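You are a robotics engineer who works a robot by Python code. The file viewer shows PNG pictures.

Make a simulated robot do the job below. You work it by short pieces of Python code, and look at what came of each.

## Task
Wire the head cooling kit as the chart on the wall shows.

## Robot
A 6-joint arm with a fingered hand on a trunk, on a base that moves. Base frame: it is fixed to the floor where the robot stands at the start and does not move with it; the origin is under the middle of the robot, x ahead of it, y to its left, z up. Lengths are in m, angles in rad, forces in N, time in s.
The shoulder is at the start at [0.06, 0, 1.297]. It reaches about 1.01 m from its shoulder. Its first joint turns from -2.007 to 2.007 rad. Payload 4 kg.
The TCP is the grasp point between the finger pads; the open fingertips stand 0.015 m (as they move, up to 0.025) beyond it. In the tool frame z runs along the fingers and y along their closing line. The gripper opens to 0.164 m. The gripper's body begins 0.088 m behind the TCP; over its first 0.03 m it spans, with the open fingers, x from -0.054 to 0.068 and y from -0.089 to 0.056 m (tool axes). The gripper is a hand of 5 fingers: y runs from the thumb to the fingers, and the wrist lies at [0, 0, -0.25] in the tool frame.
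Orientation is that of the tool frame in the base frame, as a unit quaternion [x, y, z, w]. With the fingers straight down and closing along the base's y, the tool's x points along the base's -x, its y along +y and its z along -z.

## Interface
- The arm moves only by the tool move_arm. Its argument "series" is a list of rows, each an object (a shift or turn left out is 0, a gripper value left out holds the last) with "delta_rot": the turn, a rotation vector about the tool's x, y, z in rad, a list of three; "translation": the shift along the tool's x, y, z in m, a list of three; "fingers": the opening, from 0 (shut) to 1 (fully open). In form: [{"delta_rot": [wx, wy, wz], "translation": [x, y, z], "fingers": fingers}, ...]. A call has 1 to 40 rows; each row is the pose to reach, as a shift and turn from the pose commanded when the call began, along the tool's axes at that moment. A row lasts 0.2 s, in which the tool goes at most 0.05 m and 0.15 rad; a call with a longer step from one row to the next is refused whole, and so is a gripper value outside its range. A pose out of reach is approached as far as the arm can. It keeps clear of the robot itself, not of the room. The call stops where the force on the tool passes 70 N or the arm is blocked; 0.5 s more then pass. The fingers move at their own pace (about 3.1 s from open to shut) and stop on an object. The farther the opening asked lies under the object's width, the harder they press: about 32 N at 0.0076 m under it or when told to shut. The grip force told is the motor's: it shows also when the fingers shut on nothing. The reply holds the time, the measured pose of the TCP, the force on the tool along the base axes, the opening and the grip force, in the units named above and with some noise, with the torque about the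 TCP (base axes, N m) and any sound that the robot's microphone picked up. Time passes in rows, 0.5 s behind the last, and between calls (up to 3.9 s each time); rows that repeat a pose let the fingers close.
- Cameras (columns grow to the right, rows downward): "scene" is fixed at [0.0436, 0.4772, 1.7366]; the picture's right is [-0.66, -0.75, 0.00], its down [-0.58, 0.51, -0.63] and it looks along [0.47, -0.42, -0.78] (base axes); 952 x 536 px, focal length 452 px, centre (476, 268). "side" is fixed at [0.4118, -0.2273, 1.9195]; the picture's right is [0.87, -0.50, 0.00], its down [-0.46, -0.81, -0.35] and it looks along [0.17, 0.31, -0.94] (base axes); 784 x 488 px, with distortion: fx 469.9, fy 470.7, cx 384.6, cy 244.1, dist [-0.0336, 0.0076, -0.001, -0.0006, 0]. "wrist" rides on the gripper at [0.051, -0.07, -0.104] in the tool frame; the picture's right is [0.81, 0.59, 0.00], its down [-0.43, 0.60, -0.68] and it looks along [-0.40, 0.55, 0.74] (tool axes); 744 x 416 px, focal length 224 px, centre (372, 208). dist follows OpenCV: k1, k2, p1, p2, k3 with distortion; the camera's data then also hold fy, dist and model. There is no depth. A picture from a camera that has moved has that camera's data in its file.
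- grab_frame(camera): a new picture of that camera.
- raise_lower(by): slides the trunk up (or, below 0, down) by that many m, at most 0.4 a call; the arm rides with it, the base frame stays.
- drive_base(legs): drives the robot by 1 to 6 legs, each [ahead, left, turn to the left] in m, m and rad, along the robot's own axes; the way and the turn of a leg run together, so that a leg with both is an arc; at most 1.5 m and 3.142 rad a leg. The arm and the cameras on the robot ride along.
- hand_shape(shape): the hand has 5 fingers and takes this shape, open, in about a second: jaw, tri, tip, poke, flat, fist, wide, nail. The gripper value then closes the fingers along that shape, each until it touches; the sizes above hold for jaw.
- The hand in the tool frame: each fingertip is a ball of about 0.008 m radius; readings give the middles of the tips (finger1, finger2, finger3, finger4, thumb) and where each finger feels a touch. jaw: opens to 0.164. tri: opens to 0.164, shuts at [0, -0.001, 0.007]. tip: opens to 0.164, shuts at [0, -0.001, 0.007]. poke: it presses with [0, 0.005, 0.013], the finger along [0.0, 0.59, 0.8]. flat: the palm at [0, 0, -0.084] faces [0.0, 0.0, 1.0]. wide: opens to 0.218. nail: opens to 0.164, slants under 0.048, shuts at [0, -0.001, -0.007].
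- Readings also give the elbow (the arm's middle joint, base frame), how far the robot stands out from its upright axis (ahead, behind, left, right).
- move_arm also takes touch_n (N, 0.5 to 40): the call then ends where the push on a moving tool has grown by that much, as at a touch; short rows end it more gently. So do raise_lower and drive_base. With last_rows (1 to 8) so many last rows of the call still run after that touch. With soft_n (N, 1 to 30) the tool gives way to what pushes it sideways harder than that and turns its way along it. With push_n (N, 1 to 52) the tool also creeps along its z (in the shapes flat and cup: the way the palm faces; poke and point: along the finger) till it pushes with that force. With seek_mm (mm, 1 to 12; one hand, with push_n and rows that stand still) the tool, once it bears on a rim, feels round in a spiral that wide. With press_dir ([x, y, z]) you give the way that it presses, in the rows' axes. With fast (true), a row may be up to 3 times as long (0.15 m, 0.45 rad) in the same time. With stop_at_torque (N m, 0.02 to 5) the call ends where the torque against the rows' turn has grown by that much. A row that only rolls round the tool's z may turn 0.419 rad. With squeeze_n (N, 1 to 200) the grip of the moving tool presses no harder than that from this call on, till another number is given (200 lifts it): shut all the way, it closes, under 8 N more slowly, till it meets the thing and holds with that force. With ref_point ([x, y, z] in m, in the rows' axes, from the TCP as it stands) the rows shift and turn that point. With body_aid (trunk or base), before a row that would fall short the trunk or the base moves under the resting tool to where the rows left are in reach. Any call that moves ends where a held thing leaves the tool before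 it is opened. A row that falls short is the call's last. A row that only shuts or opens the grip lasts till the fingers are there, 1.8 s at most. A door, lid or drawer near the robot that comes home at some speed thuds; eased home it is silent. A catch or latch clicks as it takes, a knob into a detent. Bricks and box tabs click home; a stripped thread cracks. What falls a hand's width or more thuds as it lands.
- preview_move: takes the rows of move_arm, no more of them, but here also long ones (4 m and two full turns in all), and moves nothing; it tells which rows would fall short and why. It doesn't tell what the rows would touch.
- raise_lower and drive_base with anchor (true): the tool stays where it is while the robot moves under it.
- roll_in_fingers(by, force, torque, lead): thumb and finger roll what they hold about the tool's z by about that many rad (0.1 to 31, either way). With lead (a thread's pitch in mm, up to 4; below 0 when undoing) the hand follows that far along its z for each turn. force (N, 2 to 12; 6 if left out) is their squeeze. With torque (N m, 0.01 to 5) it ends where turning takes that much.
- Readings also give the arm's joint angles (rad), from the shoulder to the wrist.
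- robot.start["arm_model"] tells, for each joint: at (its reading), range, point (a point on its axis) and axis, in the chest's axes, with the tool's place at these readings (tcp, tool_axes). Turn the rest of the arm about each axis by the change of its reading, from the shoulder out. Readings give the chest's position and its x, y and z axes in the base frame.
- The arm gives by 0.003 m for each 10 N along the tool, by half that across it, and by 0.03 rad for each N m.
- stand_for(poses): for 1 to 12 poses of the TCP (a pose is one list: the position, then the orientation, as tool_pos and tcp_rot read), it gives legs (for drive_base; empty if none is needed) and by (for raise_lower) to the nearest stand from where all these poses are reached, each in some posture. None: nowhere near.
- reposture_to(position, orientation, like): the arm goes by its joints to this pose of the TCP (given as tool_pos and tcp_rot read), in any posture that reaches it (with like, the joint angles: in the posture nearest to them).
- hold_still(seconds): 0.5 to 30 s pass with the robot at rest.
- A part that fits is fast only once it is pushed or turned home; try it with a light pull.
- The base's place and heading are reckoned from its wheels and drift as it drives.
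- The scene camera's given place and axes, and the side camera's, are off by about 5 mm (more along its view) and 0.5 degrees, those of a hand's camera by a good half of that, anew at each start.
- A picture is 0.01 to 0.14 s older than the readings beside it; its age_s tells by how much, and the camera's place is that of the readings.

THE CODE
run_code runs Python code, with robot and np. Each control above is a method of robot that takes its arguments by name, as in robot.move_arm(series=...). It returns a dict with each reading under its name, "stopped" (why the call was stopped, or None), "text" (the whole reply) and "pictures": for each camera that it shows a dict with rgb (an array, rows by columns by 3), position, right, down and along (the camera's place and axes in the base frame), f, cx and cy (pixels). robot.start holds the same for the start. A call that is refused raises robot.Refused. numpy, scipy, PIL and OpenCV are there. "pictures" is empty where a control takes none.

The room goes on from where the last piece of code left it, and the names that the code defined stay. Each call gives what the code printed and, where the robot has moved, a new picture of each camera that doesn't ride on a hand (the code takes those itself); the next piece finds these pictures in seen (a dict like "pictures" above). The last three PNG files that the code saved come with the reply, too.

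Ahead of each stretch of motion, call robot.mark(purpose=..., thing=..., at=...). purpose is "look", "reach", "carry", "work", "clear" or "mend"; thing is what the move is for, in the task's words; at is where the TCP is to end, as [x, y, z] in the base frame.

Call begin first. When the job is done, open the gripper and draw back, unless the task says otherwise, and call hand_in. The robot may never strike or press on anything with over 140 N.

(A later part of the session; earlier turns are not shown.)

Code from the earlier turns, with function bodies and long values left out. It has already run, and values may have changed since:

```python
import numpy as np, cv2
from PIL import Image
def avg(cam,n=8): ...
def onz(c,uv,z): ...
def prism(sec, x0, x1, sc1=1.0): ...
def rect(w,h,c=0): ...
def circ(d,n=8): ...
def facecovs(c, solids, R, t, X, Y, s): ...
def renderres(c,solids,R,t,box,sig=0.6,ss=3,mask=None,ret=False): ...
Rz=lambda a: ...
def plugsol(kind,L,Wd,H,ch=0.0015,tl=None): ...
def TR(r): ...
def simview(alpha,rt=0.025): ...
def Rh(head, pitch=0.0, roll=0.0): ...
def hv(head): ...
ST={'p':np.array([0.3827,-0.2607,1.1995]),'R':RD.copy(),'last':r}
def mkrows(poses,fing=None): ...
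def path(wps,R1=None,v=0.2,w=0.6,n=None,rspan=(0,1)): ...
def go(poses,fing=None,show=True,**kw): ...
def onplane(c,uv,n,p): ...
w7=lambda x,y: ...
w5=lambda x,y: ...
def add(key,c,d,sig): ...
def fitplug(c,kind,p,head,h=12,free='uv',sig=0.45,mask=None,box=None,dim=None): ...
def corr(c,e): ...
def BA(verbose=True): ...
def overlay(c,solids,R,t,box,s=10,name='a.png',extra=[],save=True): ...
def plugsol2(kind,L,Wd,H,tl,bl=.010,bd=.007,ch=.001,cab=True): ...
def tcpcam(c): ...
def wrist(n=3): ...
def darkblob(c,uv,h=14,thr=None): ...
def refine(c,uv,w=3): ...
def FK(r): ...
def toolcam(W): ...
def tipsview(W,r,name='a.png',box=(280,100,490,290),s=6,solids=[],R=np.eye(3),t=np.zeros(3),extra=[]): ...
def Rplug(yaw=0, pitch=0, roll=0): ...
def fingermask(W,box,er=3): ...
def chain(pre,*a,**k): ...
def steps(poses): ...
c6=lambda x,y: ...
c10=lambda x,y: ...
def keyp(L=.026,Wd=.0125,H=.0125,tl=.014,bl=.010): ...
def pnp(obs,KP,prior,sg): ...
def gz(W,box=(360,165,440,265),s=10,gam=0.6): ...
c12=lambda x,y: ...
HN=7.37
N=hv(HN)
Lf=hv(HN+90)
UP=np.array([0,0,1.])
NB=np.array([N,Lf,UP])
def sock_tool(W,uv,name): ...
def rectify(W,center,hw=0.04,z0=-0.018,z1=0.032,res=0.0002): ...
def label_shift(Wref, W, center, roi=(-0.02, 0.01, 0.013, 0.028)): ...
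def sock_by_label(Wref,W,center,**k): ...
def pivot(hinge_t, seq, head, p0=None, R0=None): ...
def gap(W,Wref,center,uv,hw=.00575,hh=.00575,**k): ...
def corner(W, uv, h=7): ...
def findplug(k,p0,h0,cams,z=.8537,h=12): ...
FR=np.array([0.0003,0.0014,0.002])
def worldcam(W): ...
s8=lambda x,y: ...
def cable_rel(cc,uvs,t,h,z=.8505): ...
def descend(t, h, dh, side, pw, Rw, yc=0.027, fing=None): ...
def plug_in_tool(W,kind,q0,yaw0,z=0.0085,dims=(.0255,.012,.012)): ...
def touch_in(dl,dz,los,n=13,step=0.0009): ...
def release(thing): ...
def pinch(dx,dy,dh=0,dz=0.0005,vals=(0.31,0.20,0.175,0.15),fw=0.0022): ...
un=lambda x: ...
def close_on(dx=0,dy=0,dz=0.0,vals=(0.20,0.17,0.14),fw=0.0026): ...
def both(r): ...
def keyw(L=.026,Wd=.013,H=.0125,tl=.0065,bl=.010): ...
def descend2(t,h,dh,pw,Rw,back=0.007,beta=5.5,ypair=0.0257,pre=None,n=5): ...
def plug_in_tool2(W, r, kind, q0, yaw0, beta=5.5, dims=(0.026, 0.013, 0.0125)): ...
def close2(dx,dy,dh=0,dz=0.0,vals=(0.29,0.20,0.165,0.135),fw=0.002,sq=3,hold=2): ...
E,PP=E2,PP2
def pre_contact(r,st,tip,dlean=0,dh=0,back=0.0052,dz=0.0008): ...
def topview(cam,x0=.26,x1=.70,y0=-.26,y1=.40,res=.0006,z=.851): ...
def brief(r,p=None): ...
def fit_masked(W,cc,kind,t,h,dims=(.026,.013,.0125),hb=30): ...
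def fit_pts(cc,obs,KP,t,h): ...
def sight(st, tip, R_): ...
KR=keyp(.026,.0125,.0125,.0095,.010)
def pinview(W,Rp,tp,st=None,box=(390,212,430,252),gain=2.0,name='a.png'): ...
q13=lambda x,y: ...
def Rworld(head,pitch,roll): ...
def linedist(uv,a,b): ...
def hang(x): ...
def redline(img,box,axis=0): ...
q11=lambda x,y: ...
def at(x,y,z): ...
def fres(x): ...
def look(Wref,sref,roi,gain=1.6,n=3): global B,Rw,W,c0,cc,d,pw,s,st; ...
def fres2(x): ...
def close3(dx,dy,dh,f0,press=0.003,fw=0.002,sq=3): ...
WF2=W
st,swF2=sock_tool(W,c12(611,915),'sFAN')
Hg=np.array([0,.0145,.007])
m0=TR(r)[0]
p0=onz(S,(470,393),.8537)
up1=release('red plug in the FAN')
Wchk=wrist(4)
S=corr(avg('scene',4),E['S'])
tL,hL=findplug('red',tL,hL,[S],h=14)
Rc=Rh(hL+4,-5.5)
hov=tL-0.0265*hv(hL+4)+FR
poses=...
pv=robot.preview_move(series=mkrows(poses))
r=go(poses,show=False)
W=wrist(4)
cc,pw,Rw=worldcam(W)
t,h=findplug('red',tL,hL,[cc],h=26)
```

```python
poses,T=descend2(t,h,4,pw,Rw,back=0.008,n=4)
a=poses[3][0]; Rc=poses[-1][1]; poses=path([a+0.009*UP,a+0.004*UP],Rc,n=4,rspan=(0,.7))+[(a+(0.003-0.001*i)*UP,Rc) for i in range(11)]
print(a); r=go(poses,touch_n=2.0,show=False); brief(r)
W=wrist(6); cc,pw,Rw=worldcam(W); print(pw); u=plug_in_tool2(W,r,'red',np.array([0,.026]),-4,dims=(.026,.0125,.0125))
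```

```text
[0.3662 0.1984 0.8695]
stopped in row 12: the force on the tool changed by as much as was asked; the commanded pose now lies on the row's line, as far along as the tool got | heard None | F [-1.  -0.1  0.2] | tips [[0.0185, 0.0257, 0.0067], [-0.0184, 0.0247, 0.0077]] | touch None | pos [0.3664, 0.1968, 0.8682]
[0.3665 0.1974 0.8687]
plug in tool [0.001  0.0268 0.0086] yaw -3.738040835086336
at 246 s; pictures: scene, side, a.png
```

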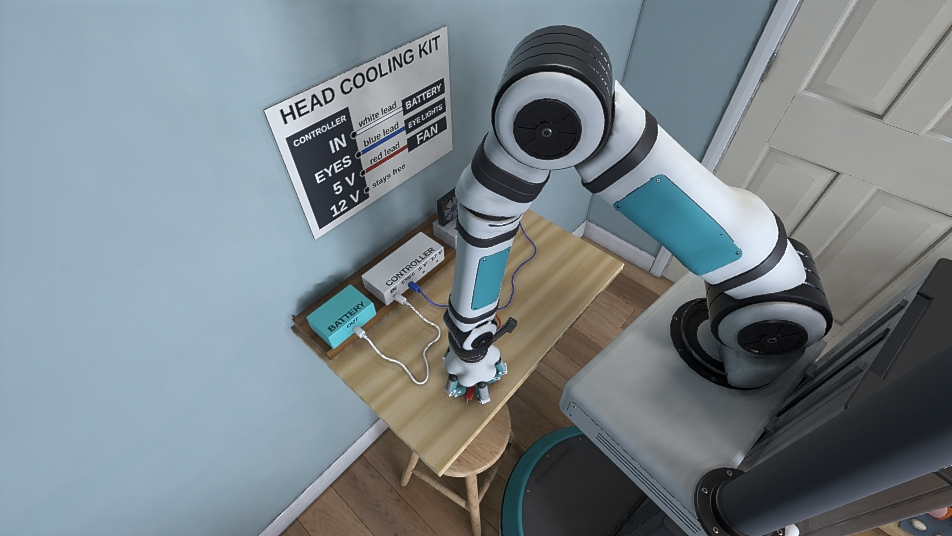

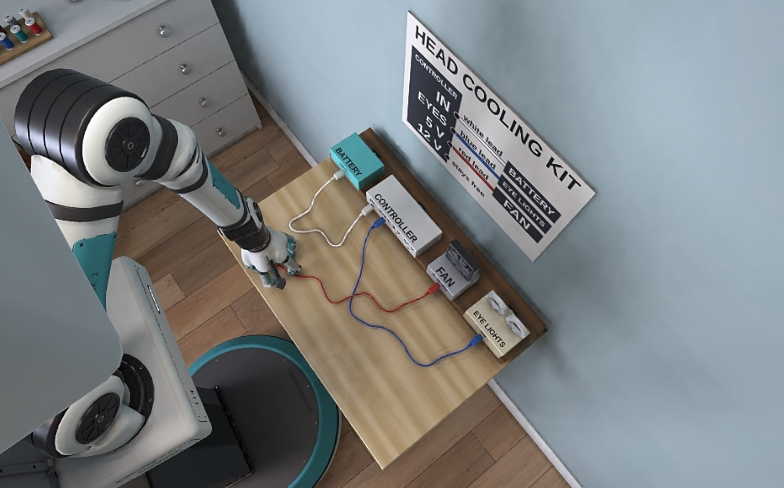

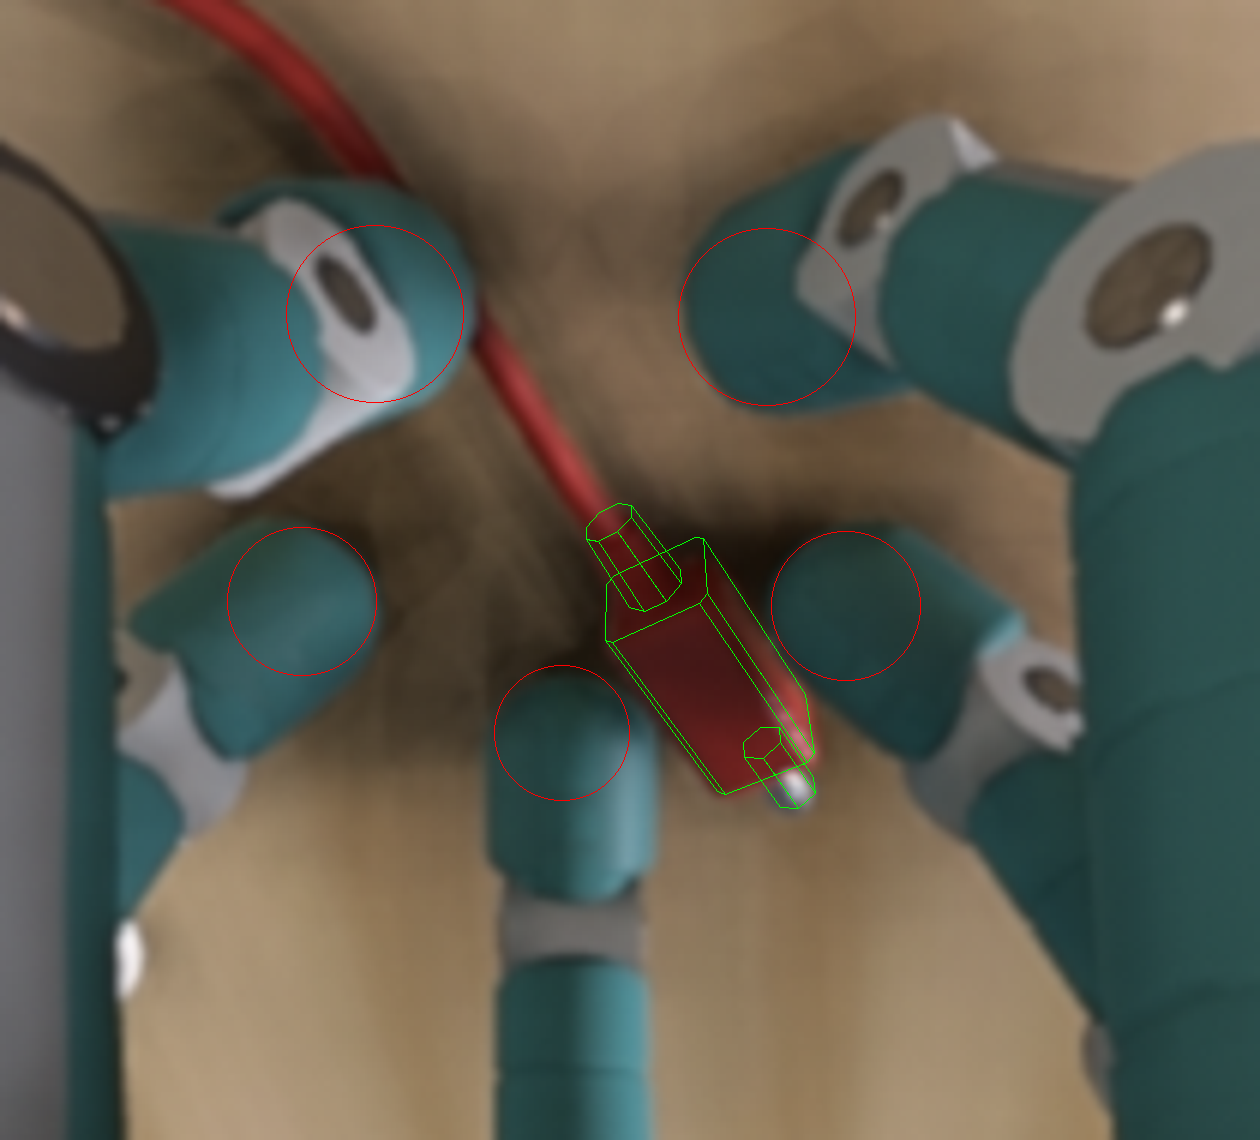

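```python
r=close3(0.0009,0.0008,-1,0.28); brief(r); print(r['fingertips'],r['width'],r['finger_force'])
W=wrist(3); A1=gz(W,s=8,gam=.6)
if both(r):
    p=ST['p'].copy(); R=ST['R']
    Rg=Rh(HN+1.5,8.5); tipg=np.array([0,.0455,.007])
    goal5=PP['s5']-0.014*N+0.004*Lf+0.003*UP-Rg@tipg+FR
    robot.mark(purpose='carry',thing='red plug to controller 5 V',at=goal5.tolist())
    r=go([(p+z*UP,R) for z in (0.003,0.006,0.008,0.0095,0.0105,0.0115,0.012)],squeeze_n=5,show=False); brief(r); print(r['fingertips'],r['width'],r['finger_force'])
    W=wrist(2)
Image.fromarray(np.hstack([np.array(A1),np.array(gz(W,s=8,gam=.6))])).save('w.png')
```

```text
None | heard None | F [-0.4  1.4  5.8] | tips [[0.0133, 0.0167, 0.0047], [-0.0129, 0.0156, 0.0052]] | touch [None, [0.0078, 0.0174, 0.0098], [-0.0083, 0.0165, 0.0084], None, None] | pos [0.3625, 0.1993, 0.8659]
[[0.018, -0.0058, 0.0052], [0.0133, 0.0167, 0.0047], [-0.0129, 0.0156, 0.0052], [-0.0171, -0.0055, 0.0044], [0.0004, -0.0214, 0.0063]] 0.0304 3.1
None | heard None | F [0.7 0.3 0.1] | tips [[0.0133, 0.013, 0.0052], [-0.0129, 0.0121, 0.0046]] | touch [None, [0.0076, 0.0118, 0.0049], [-0.0071, 0.0123, 0.0046], None, None] | pos [0.364, 0.1982, 0.8766]
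[[0.0117, -0.0038, 0.0027], [0.0133, 0.013, 0.0052], [-0.0129, 0.0121, 0.0046], [-0.0105, -0.0035, 0.0028], [0.0001, -0.0152, 0.0055]] 0.0237 0.1
at 251 s; pictures: scene, side, w.png
```

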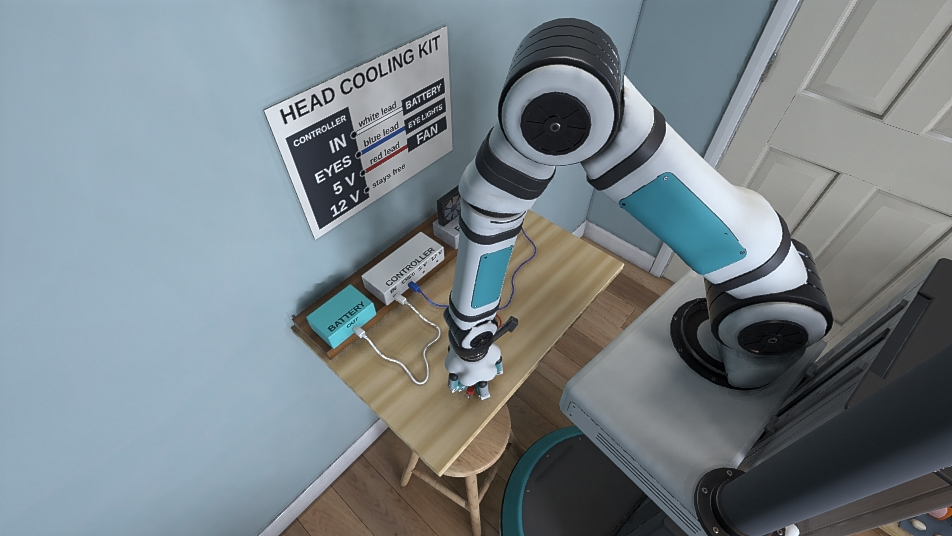

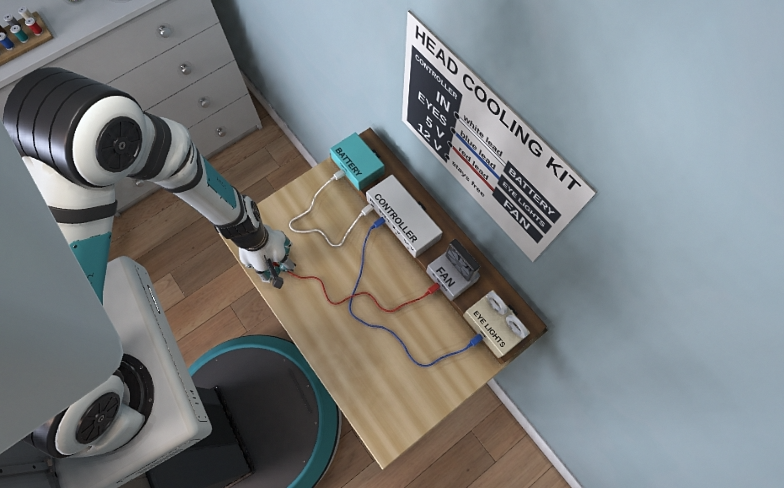

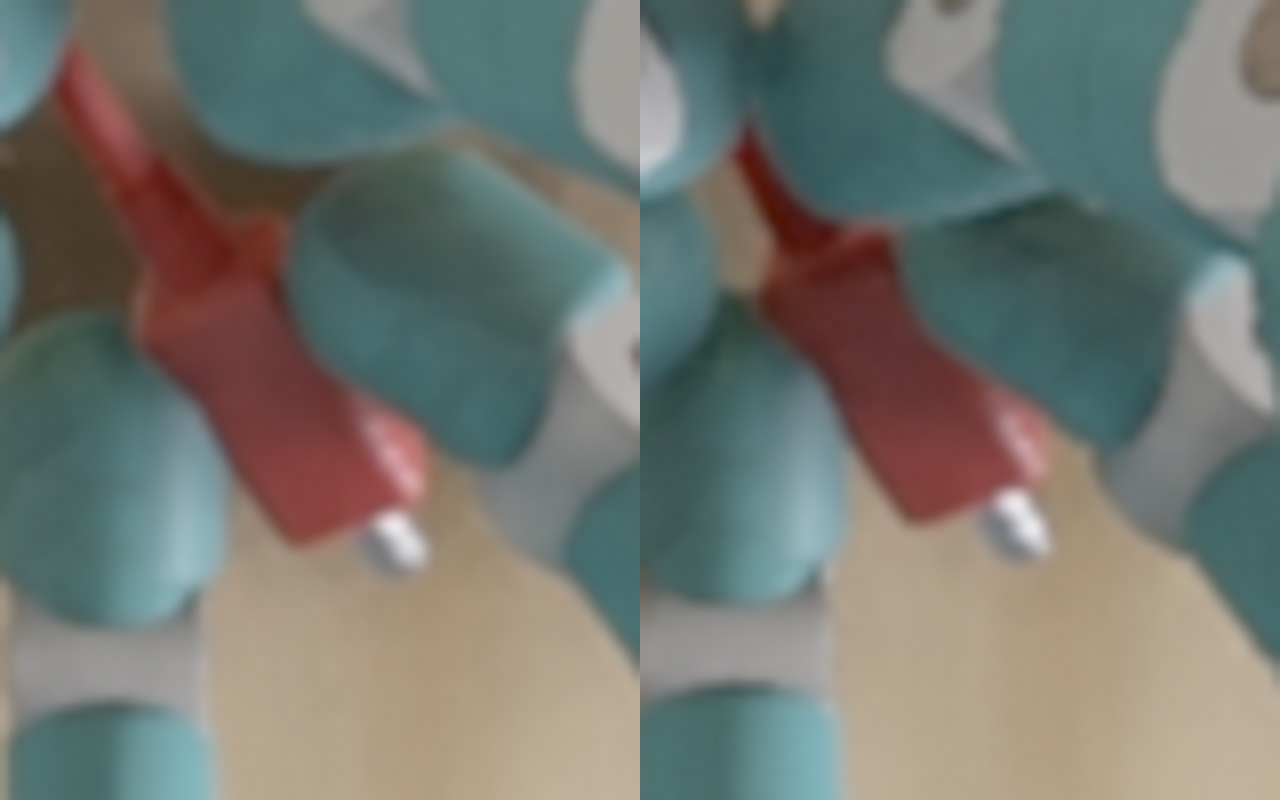

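```python
p=ST['p'].copy()
poses=path([p+np.array([0.012,-0.004,0.028]),np.array([0.44,0.155,0.93]),goal5-0.05*N+0.014*UP,goal5],Rg,n=22,rspan=(0.03,0.88)); print(steps(poses),goal5)
r=go(poses,show=False); brief(r); print(r['width'],r['finger_force'],r['joint angles'])
W=wrist(10); W5=W; gz(W,s=12,gam=.7).save('w.png'); Image.fromarray(W['rgb']).resize((1488,832),Image.BICUBIC).save('wf.png')
```

```text
(np.float64(0.018004924560885746), np.float64(0.14406029976350224)) [0.5806 0.113  0.9008]
None | heard None | F [ 0.4  0.6 -0.3] | tips [[0.0113, 0.0161, 0.0064], [-0.0122, 0.0148, 0.0067]] | touch [None, [0.0071, 0.0157, 0.0074], [-0.0063, 0.0158, 0.0065], None, None] | pos [0.5803, 0.1137, 0.9009]
0.0222 0.0 [-0.218, 0.846, 0.0, 1.869, -0.038, 0.271, 0.093]
at 255 s; pictures: scene, side, w.png, wf.png
```

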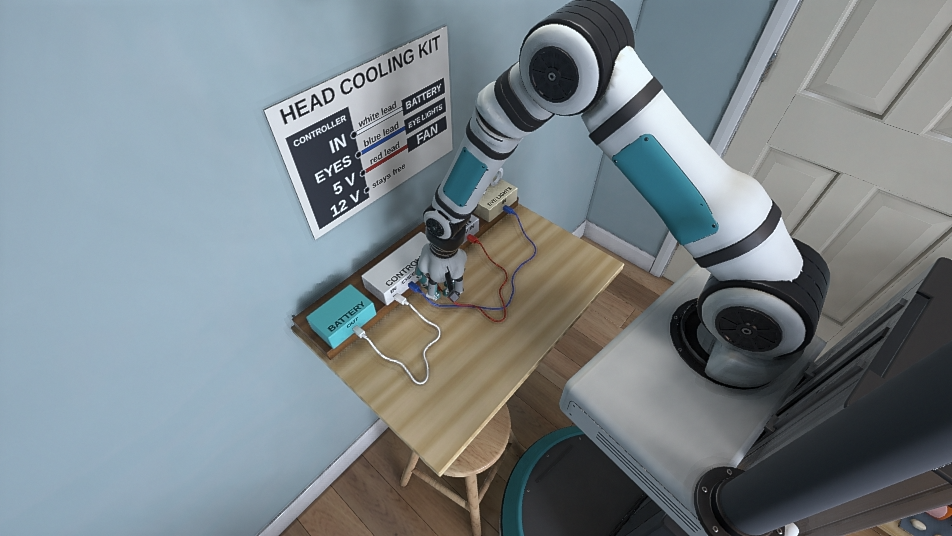

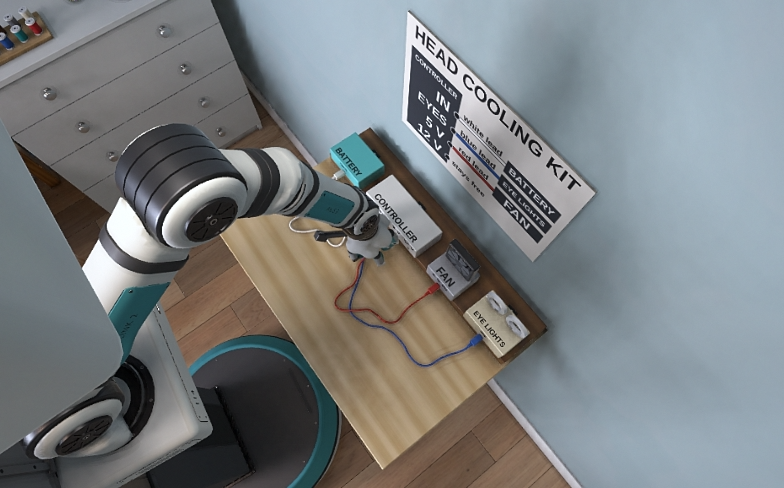

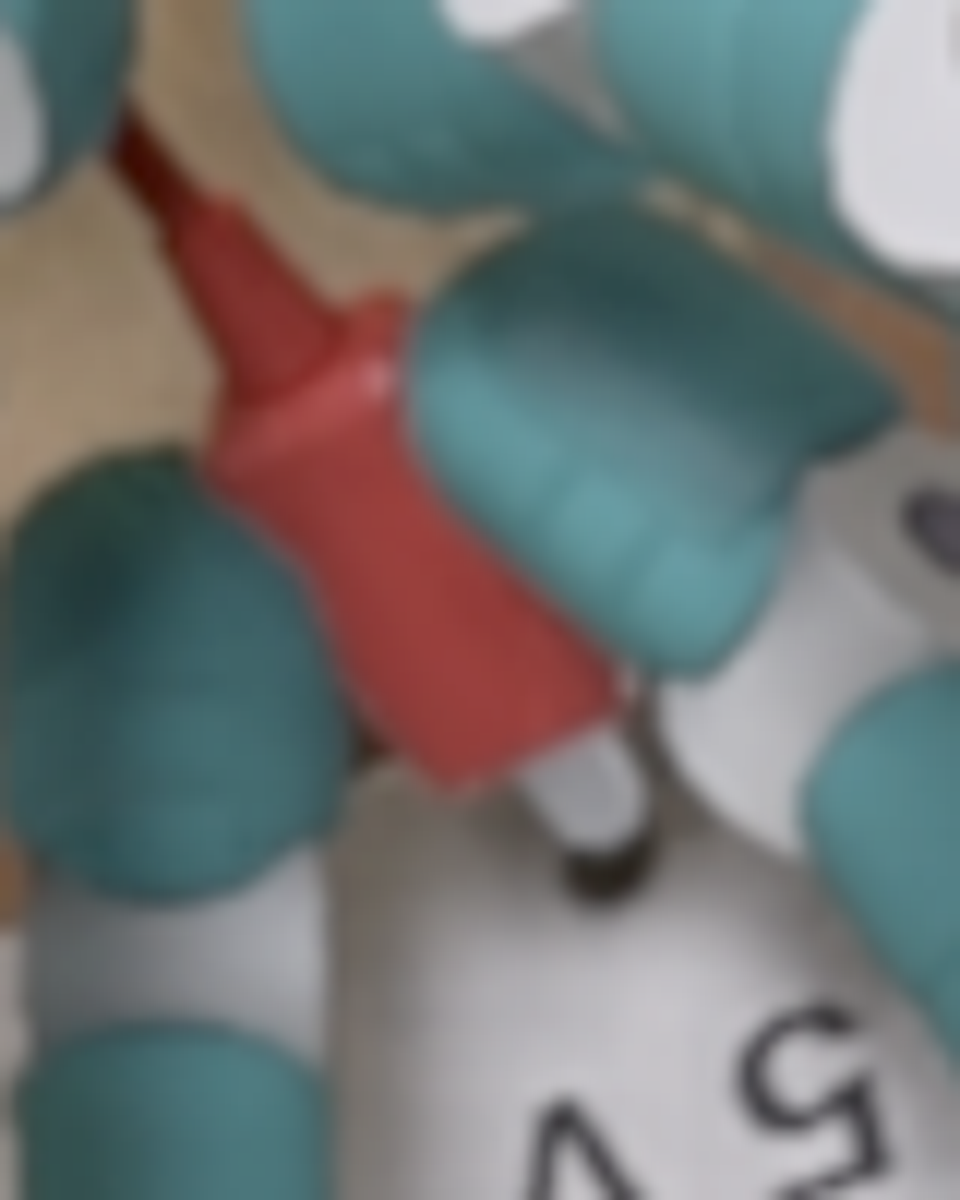

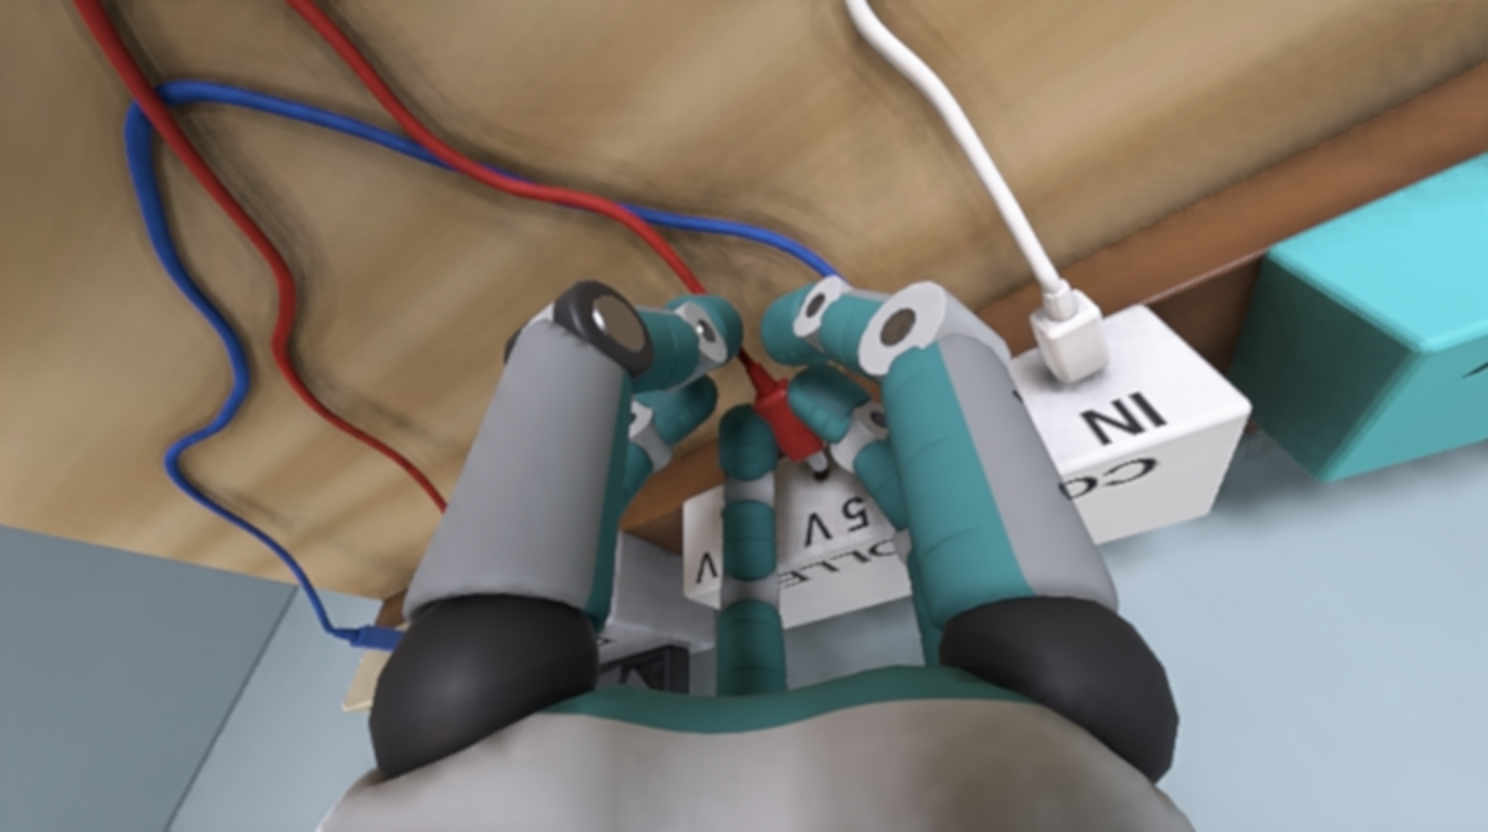

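```python
o={'ftf':(c12(448,792),.4),'rtf':(c12(210,467),.5),'rbn':(c12(392,296),.7),'boot':(c12(195,220),.8),'tip':(c12(603,818),.5),'rtn':(c12(378,378),.8)}
Rp,tp=pnp(o,KR,np.array([0,8.5,0,8,0]),np.array([.6,1.5,4,8,4]))
tip=Rp@KR['tip']+tp; R_=TR(r)[1]; ax=R_@Rp[:,0]
st,sw5=sock_tool(W,c12(610,861),'s5'); print(st,NB@(sw5-PP['s5']))
hd=np.degrees(np.arctan2(ax[1],ax[0]))
print('world pitch',np.degrees(np.arcsin(ax[2])),'head',hd,'socket-tip',NB@R_@(st-tip)*1e3,'lean',np.degrees(np.arcsin(R_[2,1]))); sight(st,tip,R_)
pinview(W,Rp,tp,st,gain=1.4)
Image.fromarray(rectify(W,sw5,hw=.03,z0=-.015,z1=.035,res=.00006)).save('b.png')
```

```text
c mm [-0.6002 24.7453  9.2069] ypr [-1.255  13.3413 -2.4291] sd [0.4068 0.7755 0.8695 0.6638 1.2086 2.0531] tip [-0.0011  0.0466  0.004 ] res [-1.1  0.6 -0.4  0.6  0.1 -1.8  0.4  0.6  1.1 -0.2  1.2 -0.4 -0.7  0.5 -0.3  0.7 -0.6]
[-0.0069  0.0591  0.0119] [0.     0.001  0.0014]
world pitch 22.11098189401657 head 8.026041275301553 socket-tip [13.742  -5.3691 -5.8286] lean 8.766919861768189
gap 13.7  tip is left 0.7 up -3.2
at 255 s; pictures: a.png, b.png
```

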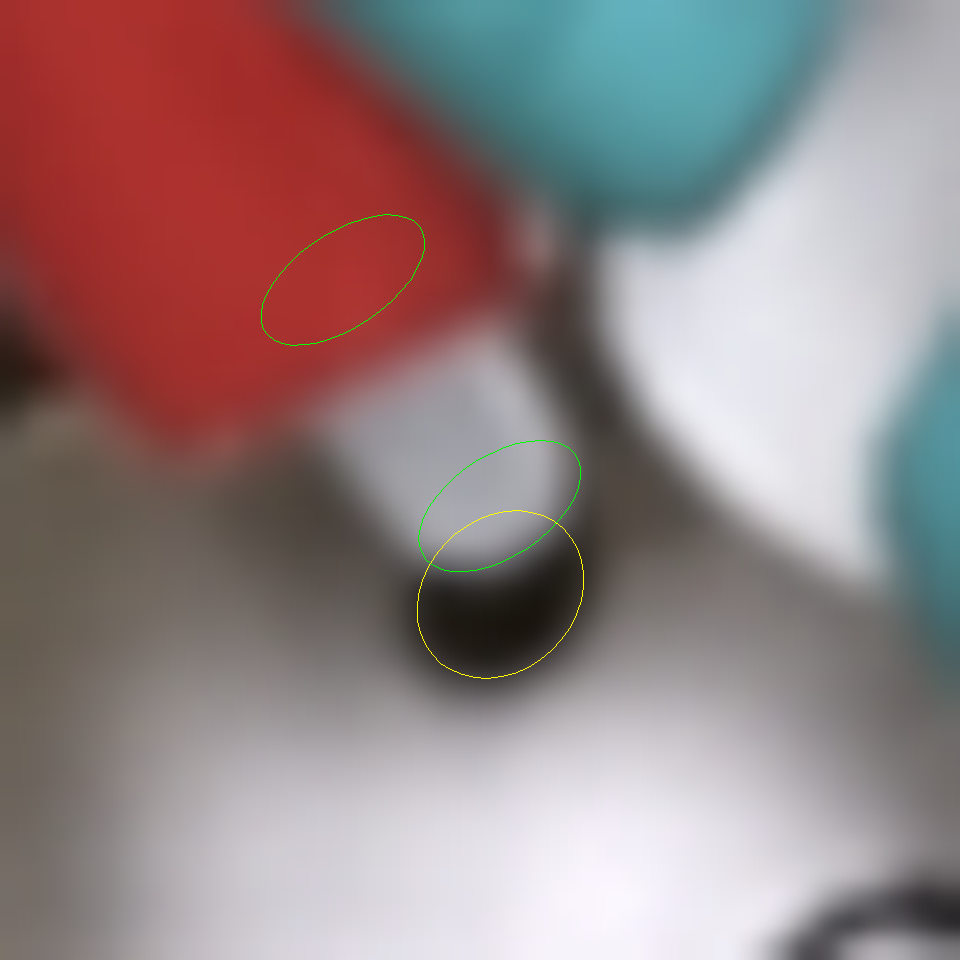

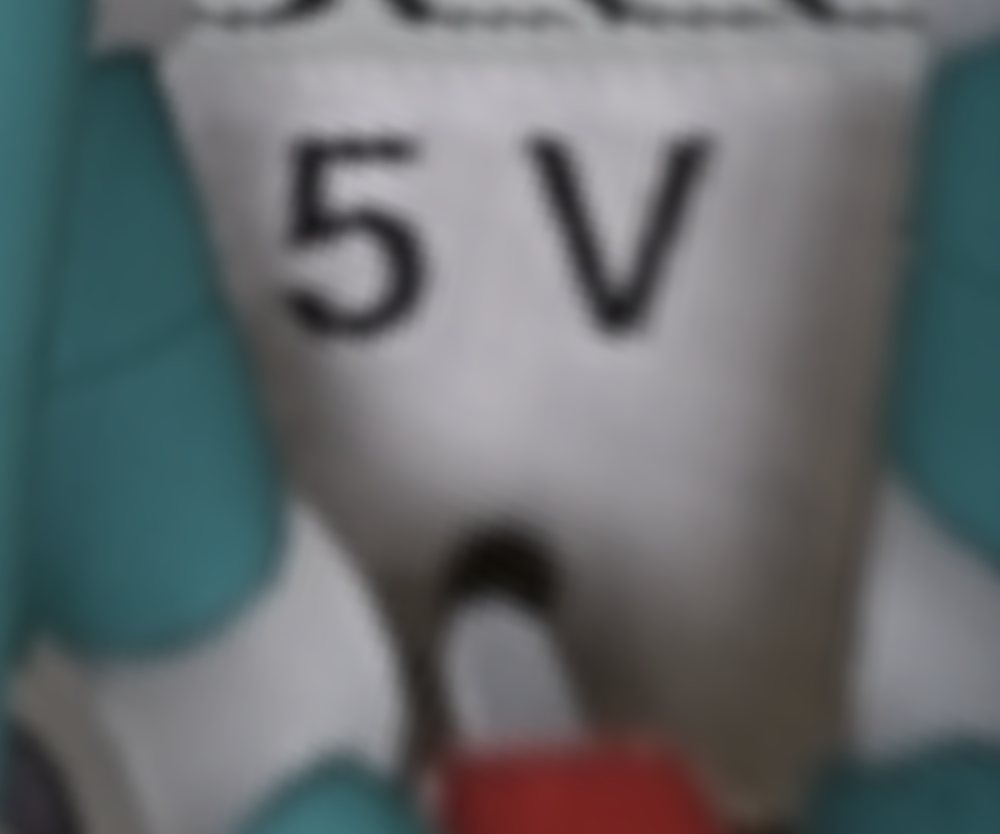

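```python
tip=tip+np.array([-.0003,0,0]); tp=tp+np.array([-.0003,0,0])
goal,Rg,los=pre_contact(r,st,tip,dlean=0,dh=-0.5,back=0.0052,dz=0.0008)
robot.mark(purpose='carry',thing='red plug into controller 5 V',at=goal.tolist())
r=go(path([goal],Rg,n=4),show=False); brief(r)
RO5=(-0.014,0.010,0.014,0.028)
W=wrist(8); st,d,s=sock_by_label(W5,W,sw5,roi=RO5); R_=TR(r)[1]; print(st,d,s); sg=sight(st,tip,R_)
pinview(W,Rp,tp,st,gain=1.6); c0=sw5+NB.T@d; B=rectify(W,c0,hw=.015,z0=-.01,z1=.03,res=.00005)
```

```text
None | heard None | F [-0.5  0.1 -0.8] | tips [[0.0113, 0.0161, 0.0064], [-0.0117, 0.0158, 0.0073]] | touch [None, [0.0062, 0.0167, 0.0074], [-0.0078, 0.0165, 0.0065], None, None] | pos [0.5906, 0.1128, 0.9001]
[-0.0034  0.0494  0.0083] [ 0.     -0.0024  0.0006] 0.9921268
gap 3.5  tip is left 0.8 up 1.5
at 257 s; pictures: scene, side, a.png
```

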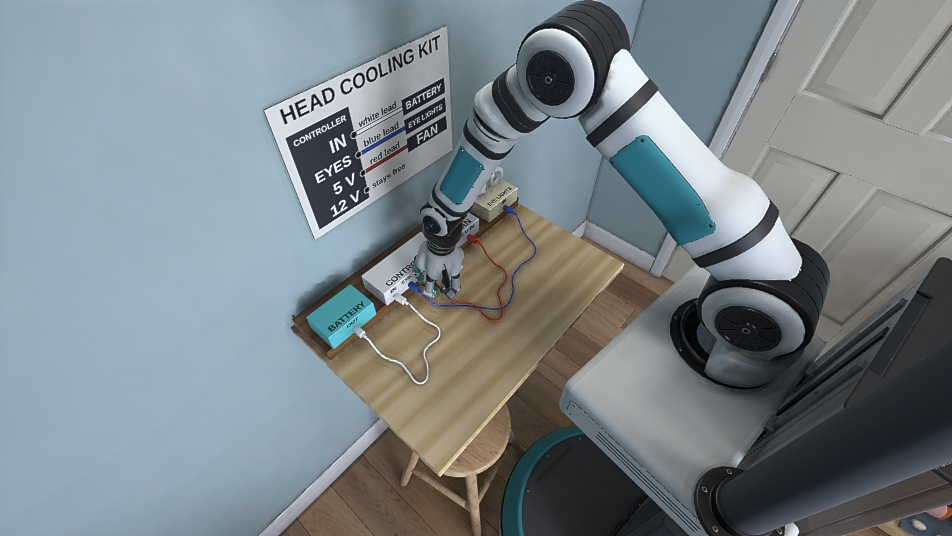

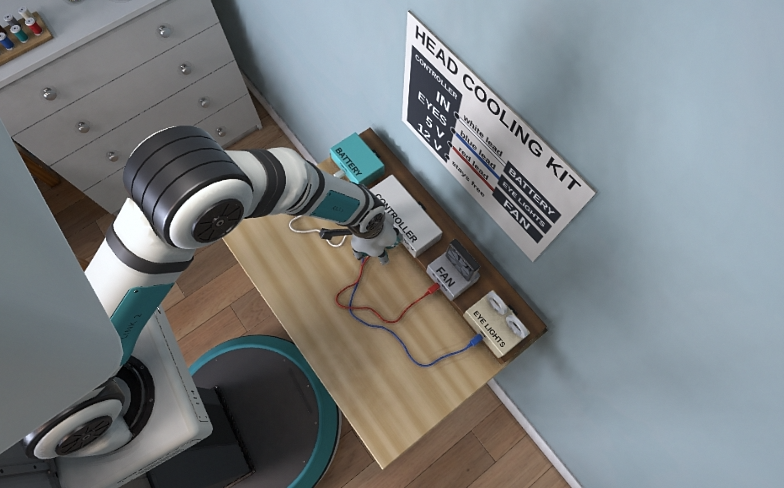

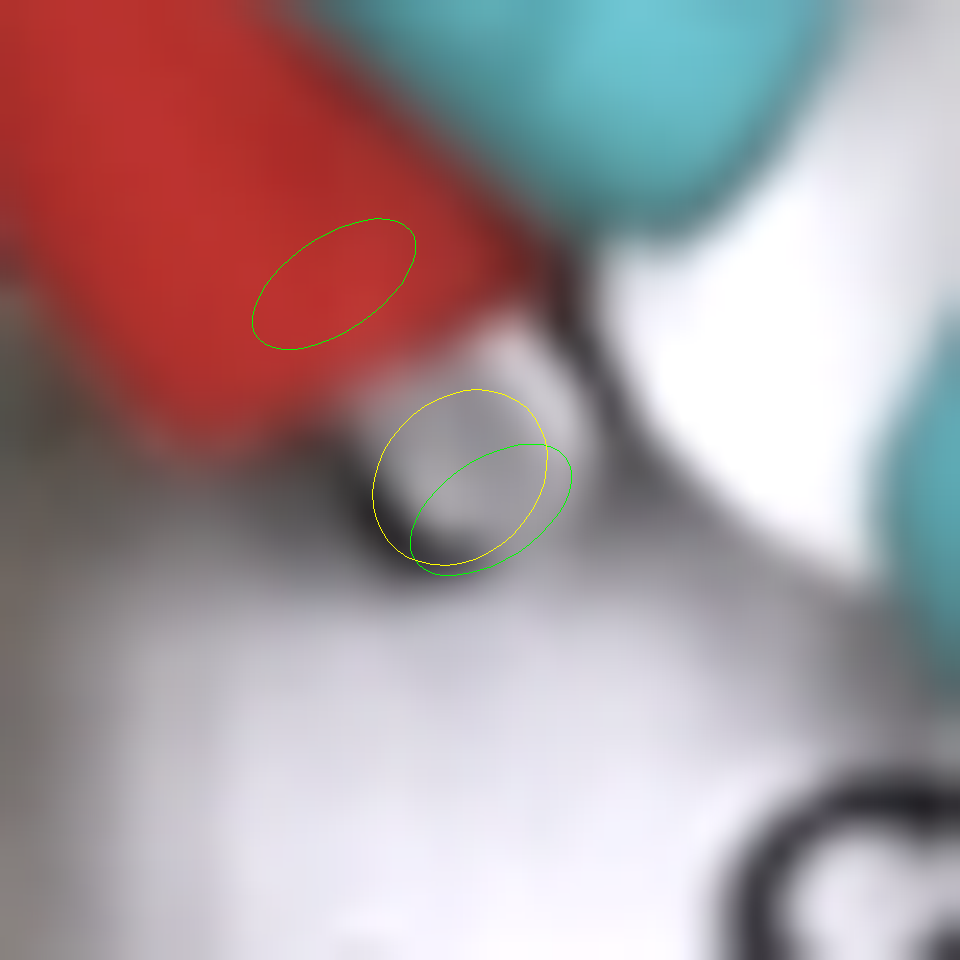

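```python
W=wrist(14); box=(395,218,425,243)
g=W['rgb'].astype(float); im=Image.fromarray(np.clip((g-50)*255/90,0,255).astype(np.uint8)).crop(box).resize((30*32,25*32),Image.BICUBIC)
g=W5['rgb'].astype(float); im0=Image.fromarray(np.clip((g-50)*255/90,0,255).astype(np.uint8)).crop(box).resize((30*32,25*32),Image.BICUBIC)
Image.fromarray(np.vstack([np.array(im0),np.array(im)])).save('a.png')
# shift of the red body between the two pictures
def redm(I): a=I.astype(float); return ((a[...,0]-a[...,1])/(a.sum(2)+30)).astype(np.float32)
def bodyshift(Wa,Wb,box=(390,216,414,234)):
    x0,y0,x1,y1=box; up=lambda a:cv2.resize(a,None,fx=8,fy=8,interpolation=cv2.INTER_CUBIC)
    T=up(redm(Wa['rgb'])[y0:y1,x0:x1]); Sx=up(redm(Wb['rgb'])[y0-4:y1+4,x0-4:x1+4]); c=cv2.matchTemplate(Sx,T,cv2.TM_CCOEFF_NORMED); i,j=np.unravel_index(c.argmax(),c.shape); return np.array([j-32,i-32])/8,c.max()
print(bodyshift(W5,W),bodyshift(W5,W,(372,180,398,206)))
```

```text
(array([0.5 , 0.25]), np.float32(0.9918261)) (array([-0.5 ,  0.25]), np.float32(0.9932006))
at 257 s; pictures: a.png
```

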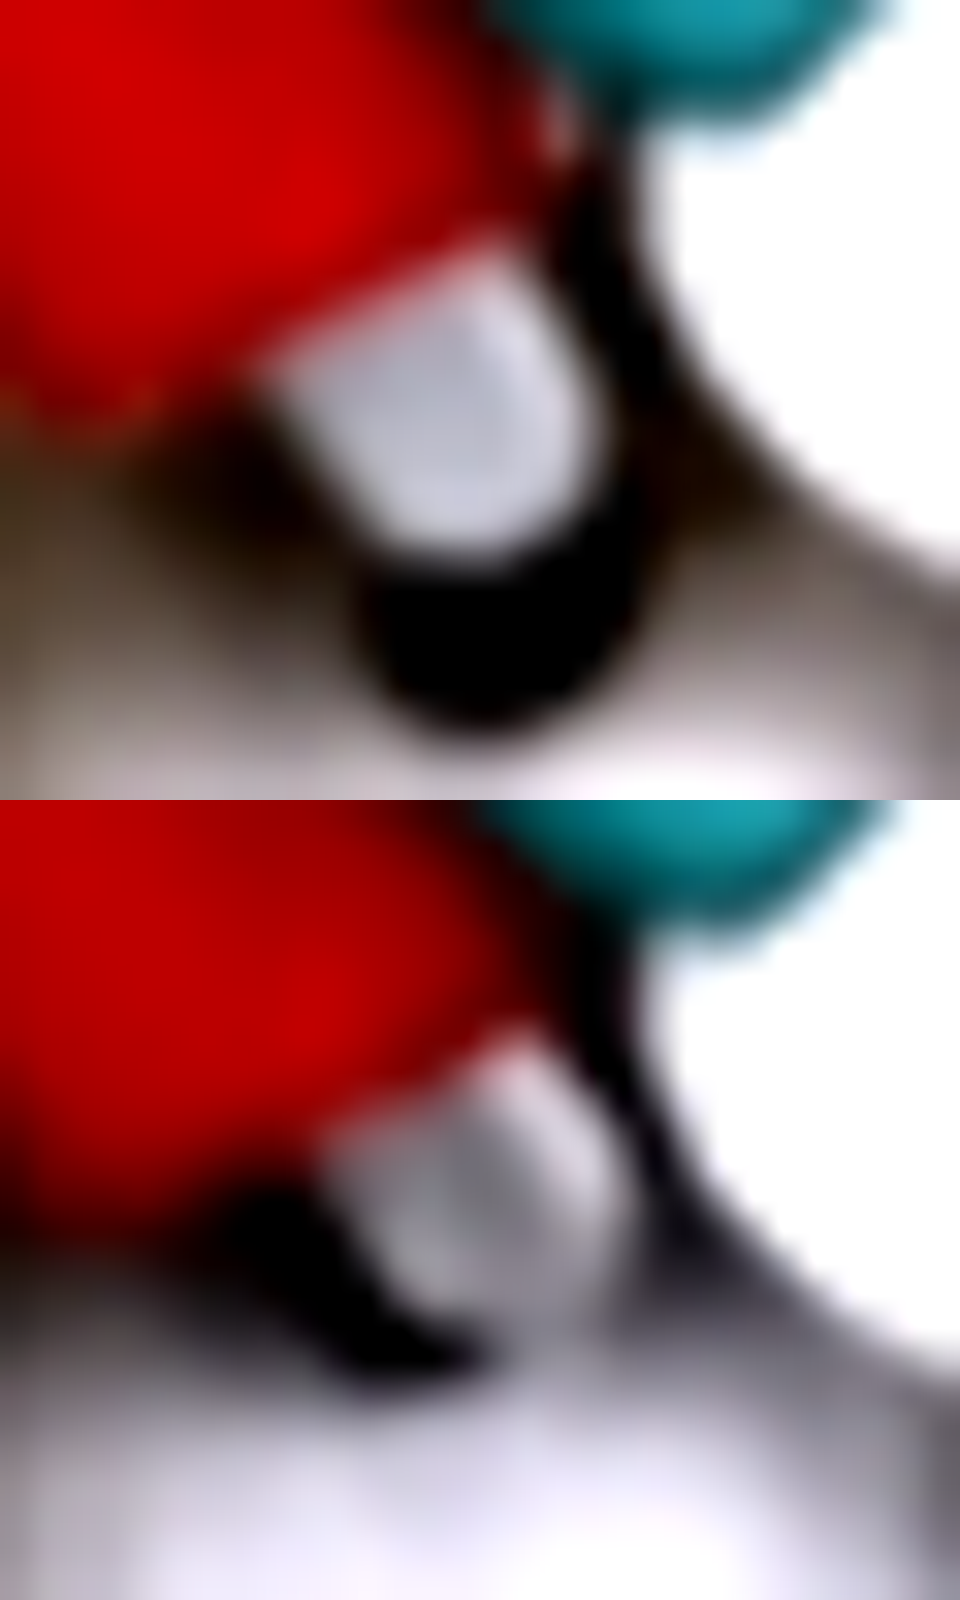

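```python
dt=np.array([.0009,0,.0002]); tip=tip+dt; tp=tp+dt; st,d,s=sock_by_label(W5,W,sw5,roi=RO5); sg=sight(st,tip,TR(r)[1]); m0=TR(r)[0]
r=touch_in(-sg[1]+0.0001,-sg[2]+0.0002,los,n=10); print('moved',NB@(TR(r)[0]-m0)*1e3)
look(W5,sw5,(-0.014,0.008,0.014,0.028),1.5,n=8); sight(st,tip,TR(r)[1]); pinview(W,Rp,tp,st,gain=1.6)
```

```text
gap 3.5  tip is left 1.7 up 1.3
time_s: 259.3
tool_pos: [0.5966, 0.1087, 0.8941]
tcp_rot: [0.648, 0.758, 0.056, 0.051]
force: [-1.5, -0.4, -0.8]
torque: [0.02, -0.02, 0.0]
width: 0.022
finger_force: 0.1
shape: jaw
fingertips: [[0.0176, -0.0058, 0.0061], [0.0121, 0.0145, 0.0069], [-0.0117, 0.0158, 0.0073], [-0.0174, -0.0062, 0.007], [0.0, -0.0189, 0.0073]]
touch: [-, [0.0072, 0.0153, 0.0071], [-0.0061, 0.0152, 0.0075], -, -]
joint angles: [-0.204, 0.885, 0.0, 1.81, -0.035, 0.293, 0.082]
elbow: [0.353, 0.0624, 1.489]
joints allow a turn about the tool's z of: [2.967, -2.967]
trunk travel left (down, up): [-0.825, 0.165]
robot x, y, heading: [0.0018, -0.0023, -0.0]
stands out: [0.651, 0.308, 0.308, 0.308]
chest position: [0.0021, 0.001, 1.2966]
chest axes: [[1.0, 0.0, -0.0017], [0.0, 1.0, -0.0013], [0.0017, 0.0013, 1.0]]
stopped in row 10: the force on the tool changed by as much as was asked; the commanded pose now lies on the row's line, as far along as the tool got
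cmd err mm [-1.5366  0.8697  1.5591] rot err deg [-0.241  -0.2215  0.5568]
moved [ 5.4245 -4.8358 -6.    ]
socket in tool [0.001  0.0448 0.0018] [ 0.     -0.0008  0.0004] 0.99 [630.528 815.021] pinch->socket [28.4956  1.6324  9.7004] lean 8.7
gap -2.2  tip is left -0.7 up -0.6
at 259 s; pictures: scene, side, w.png, b.png, a.png
```

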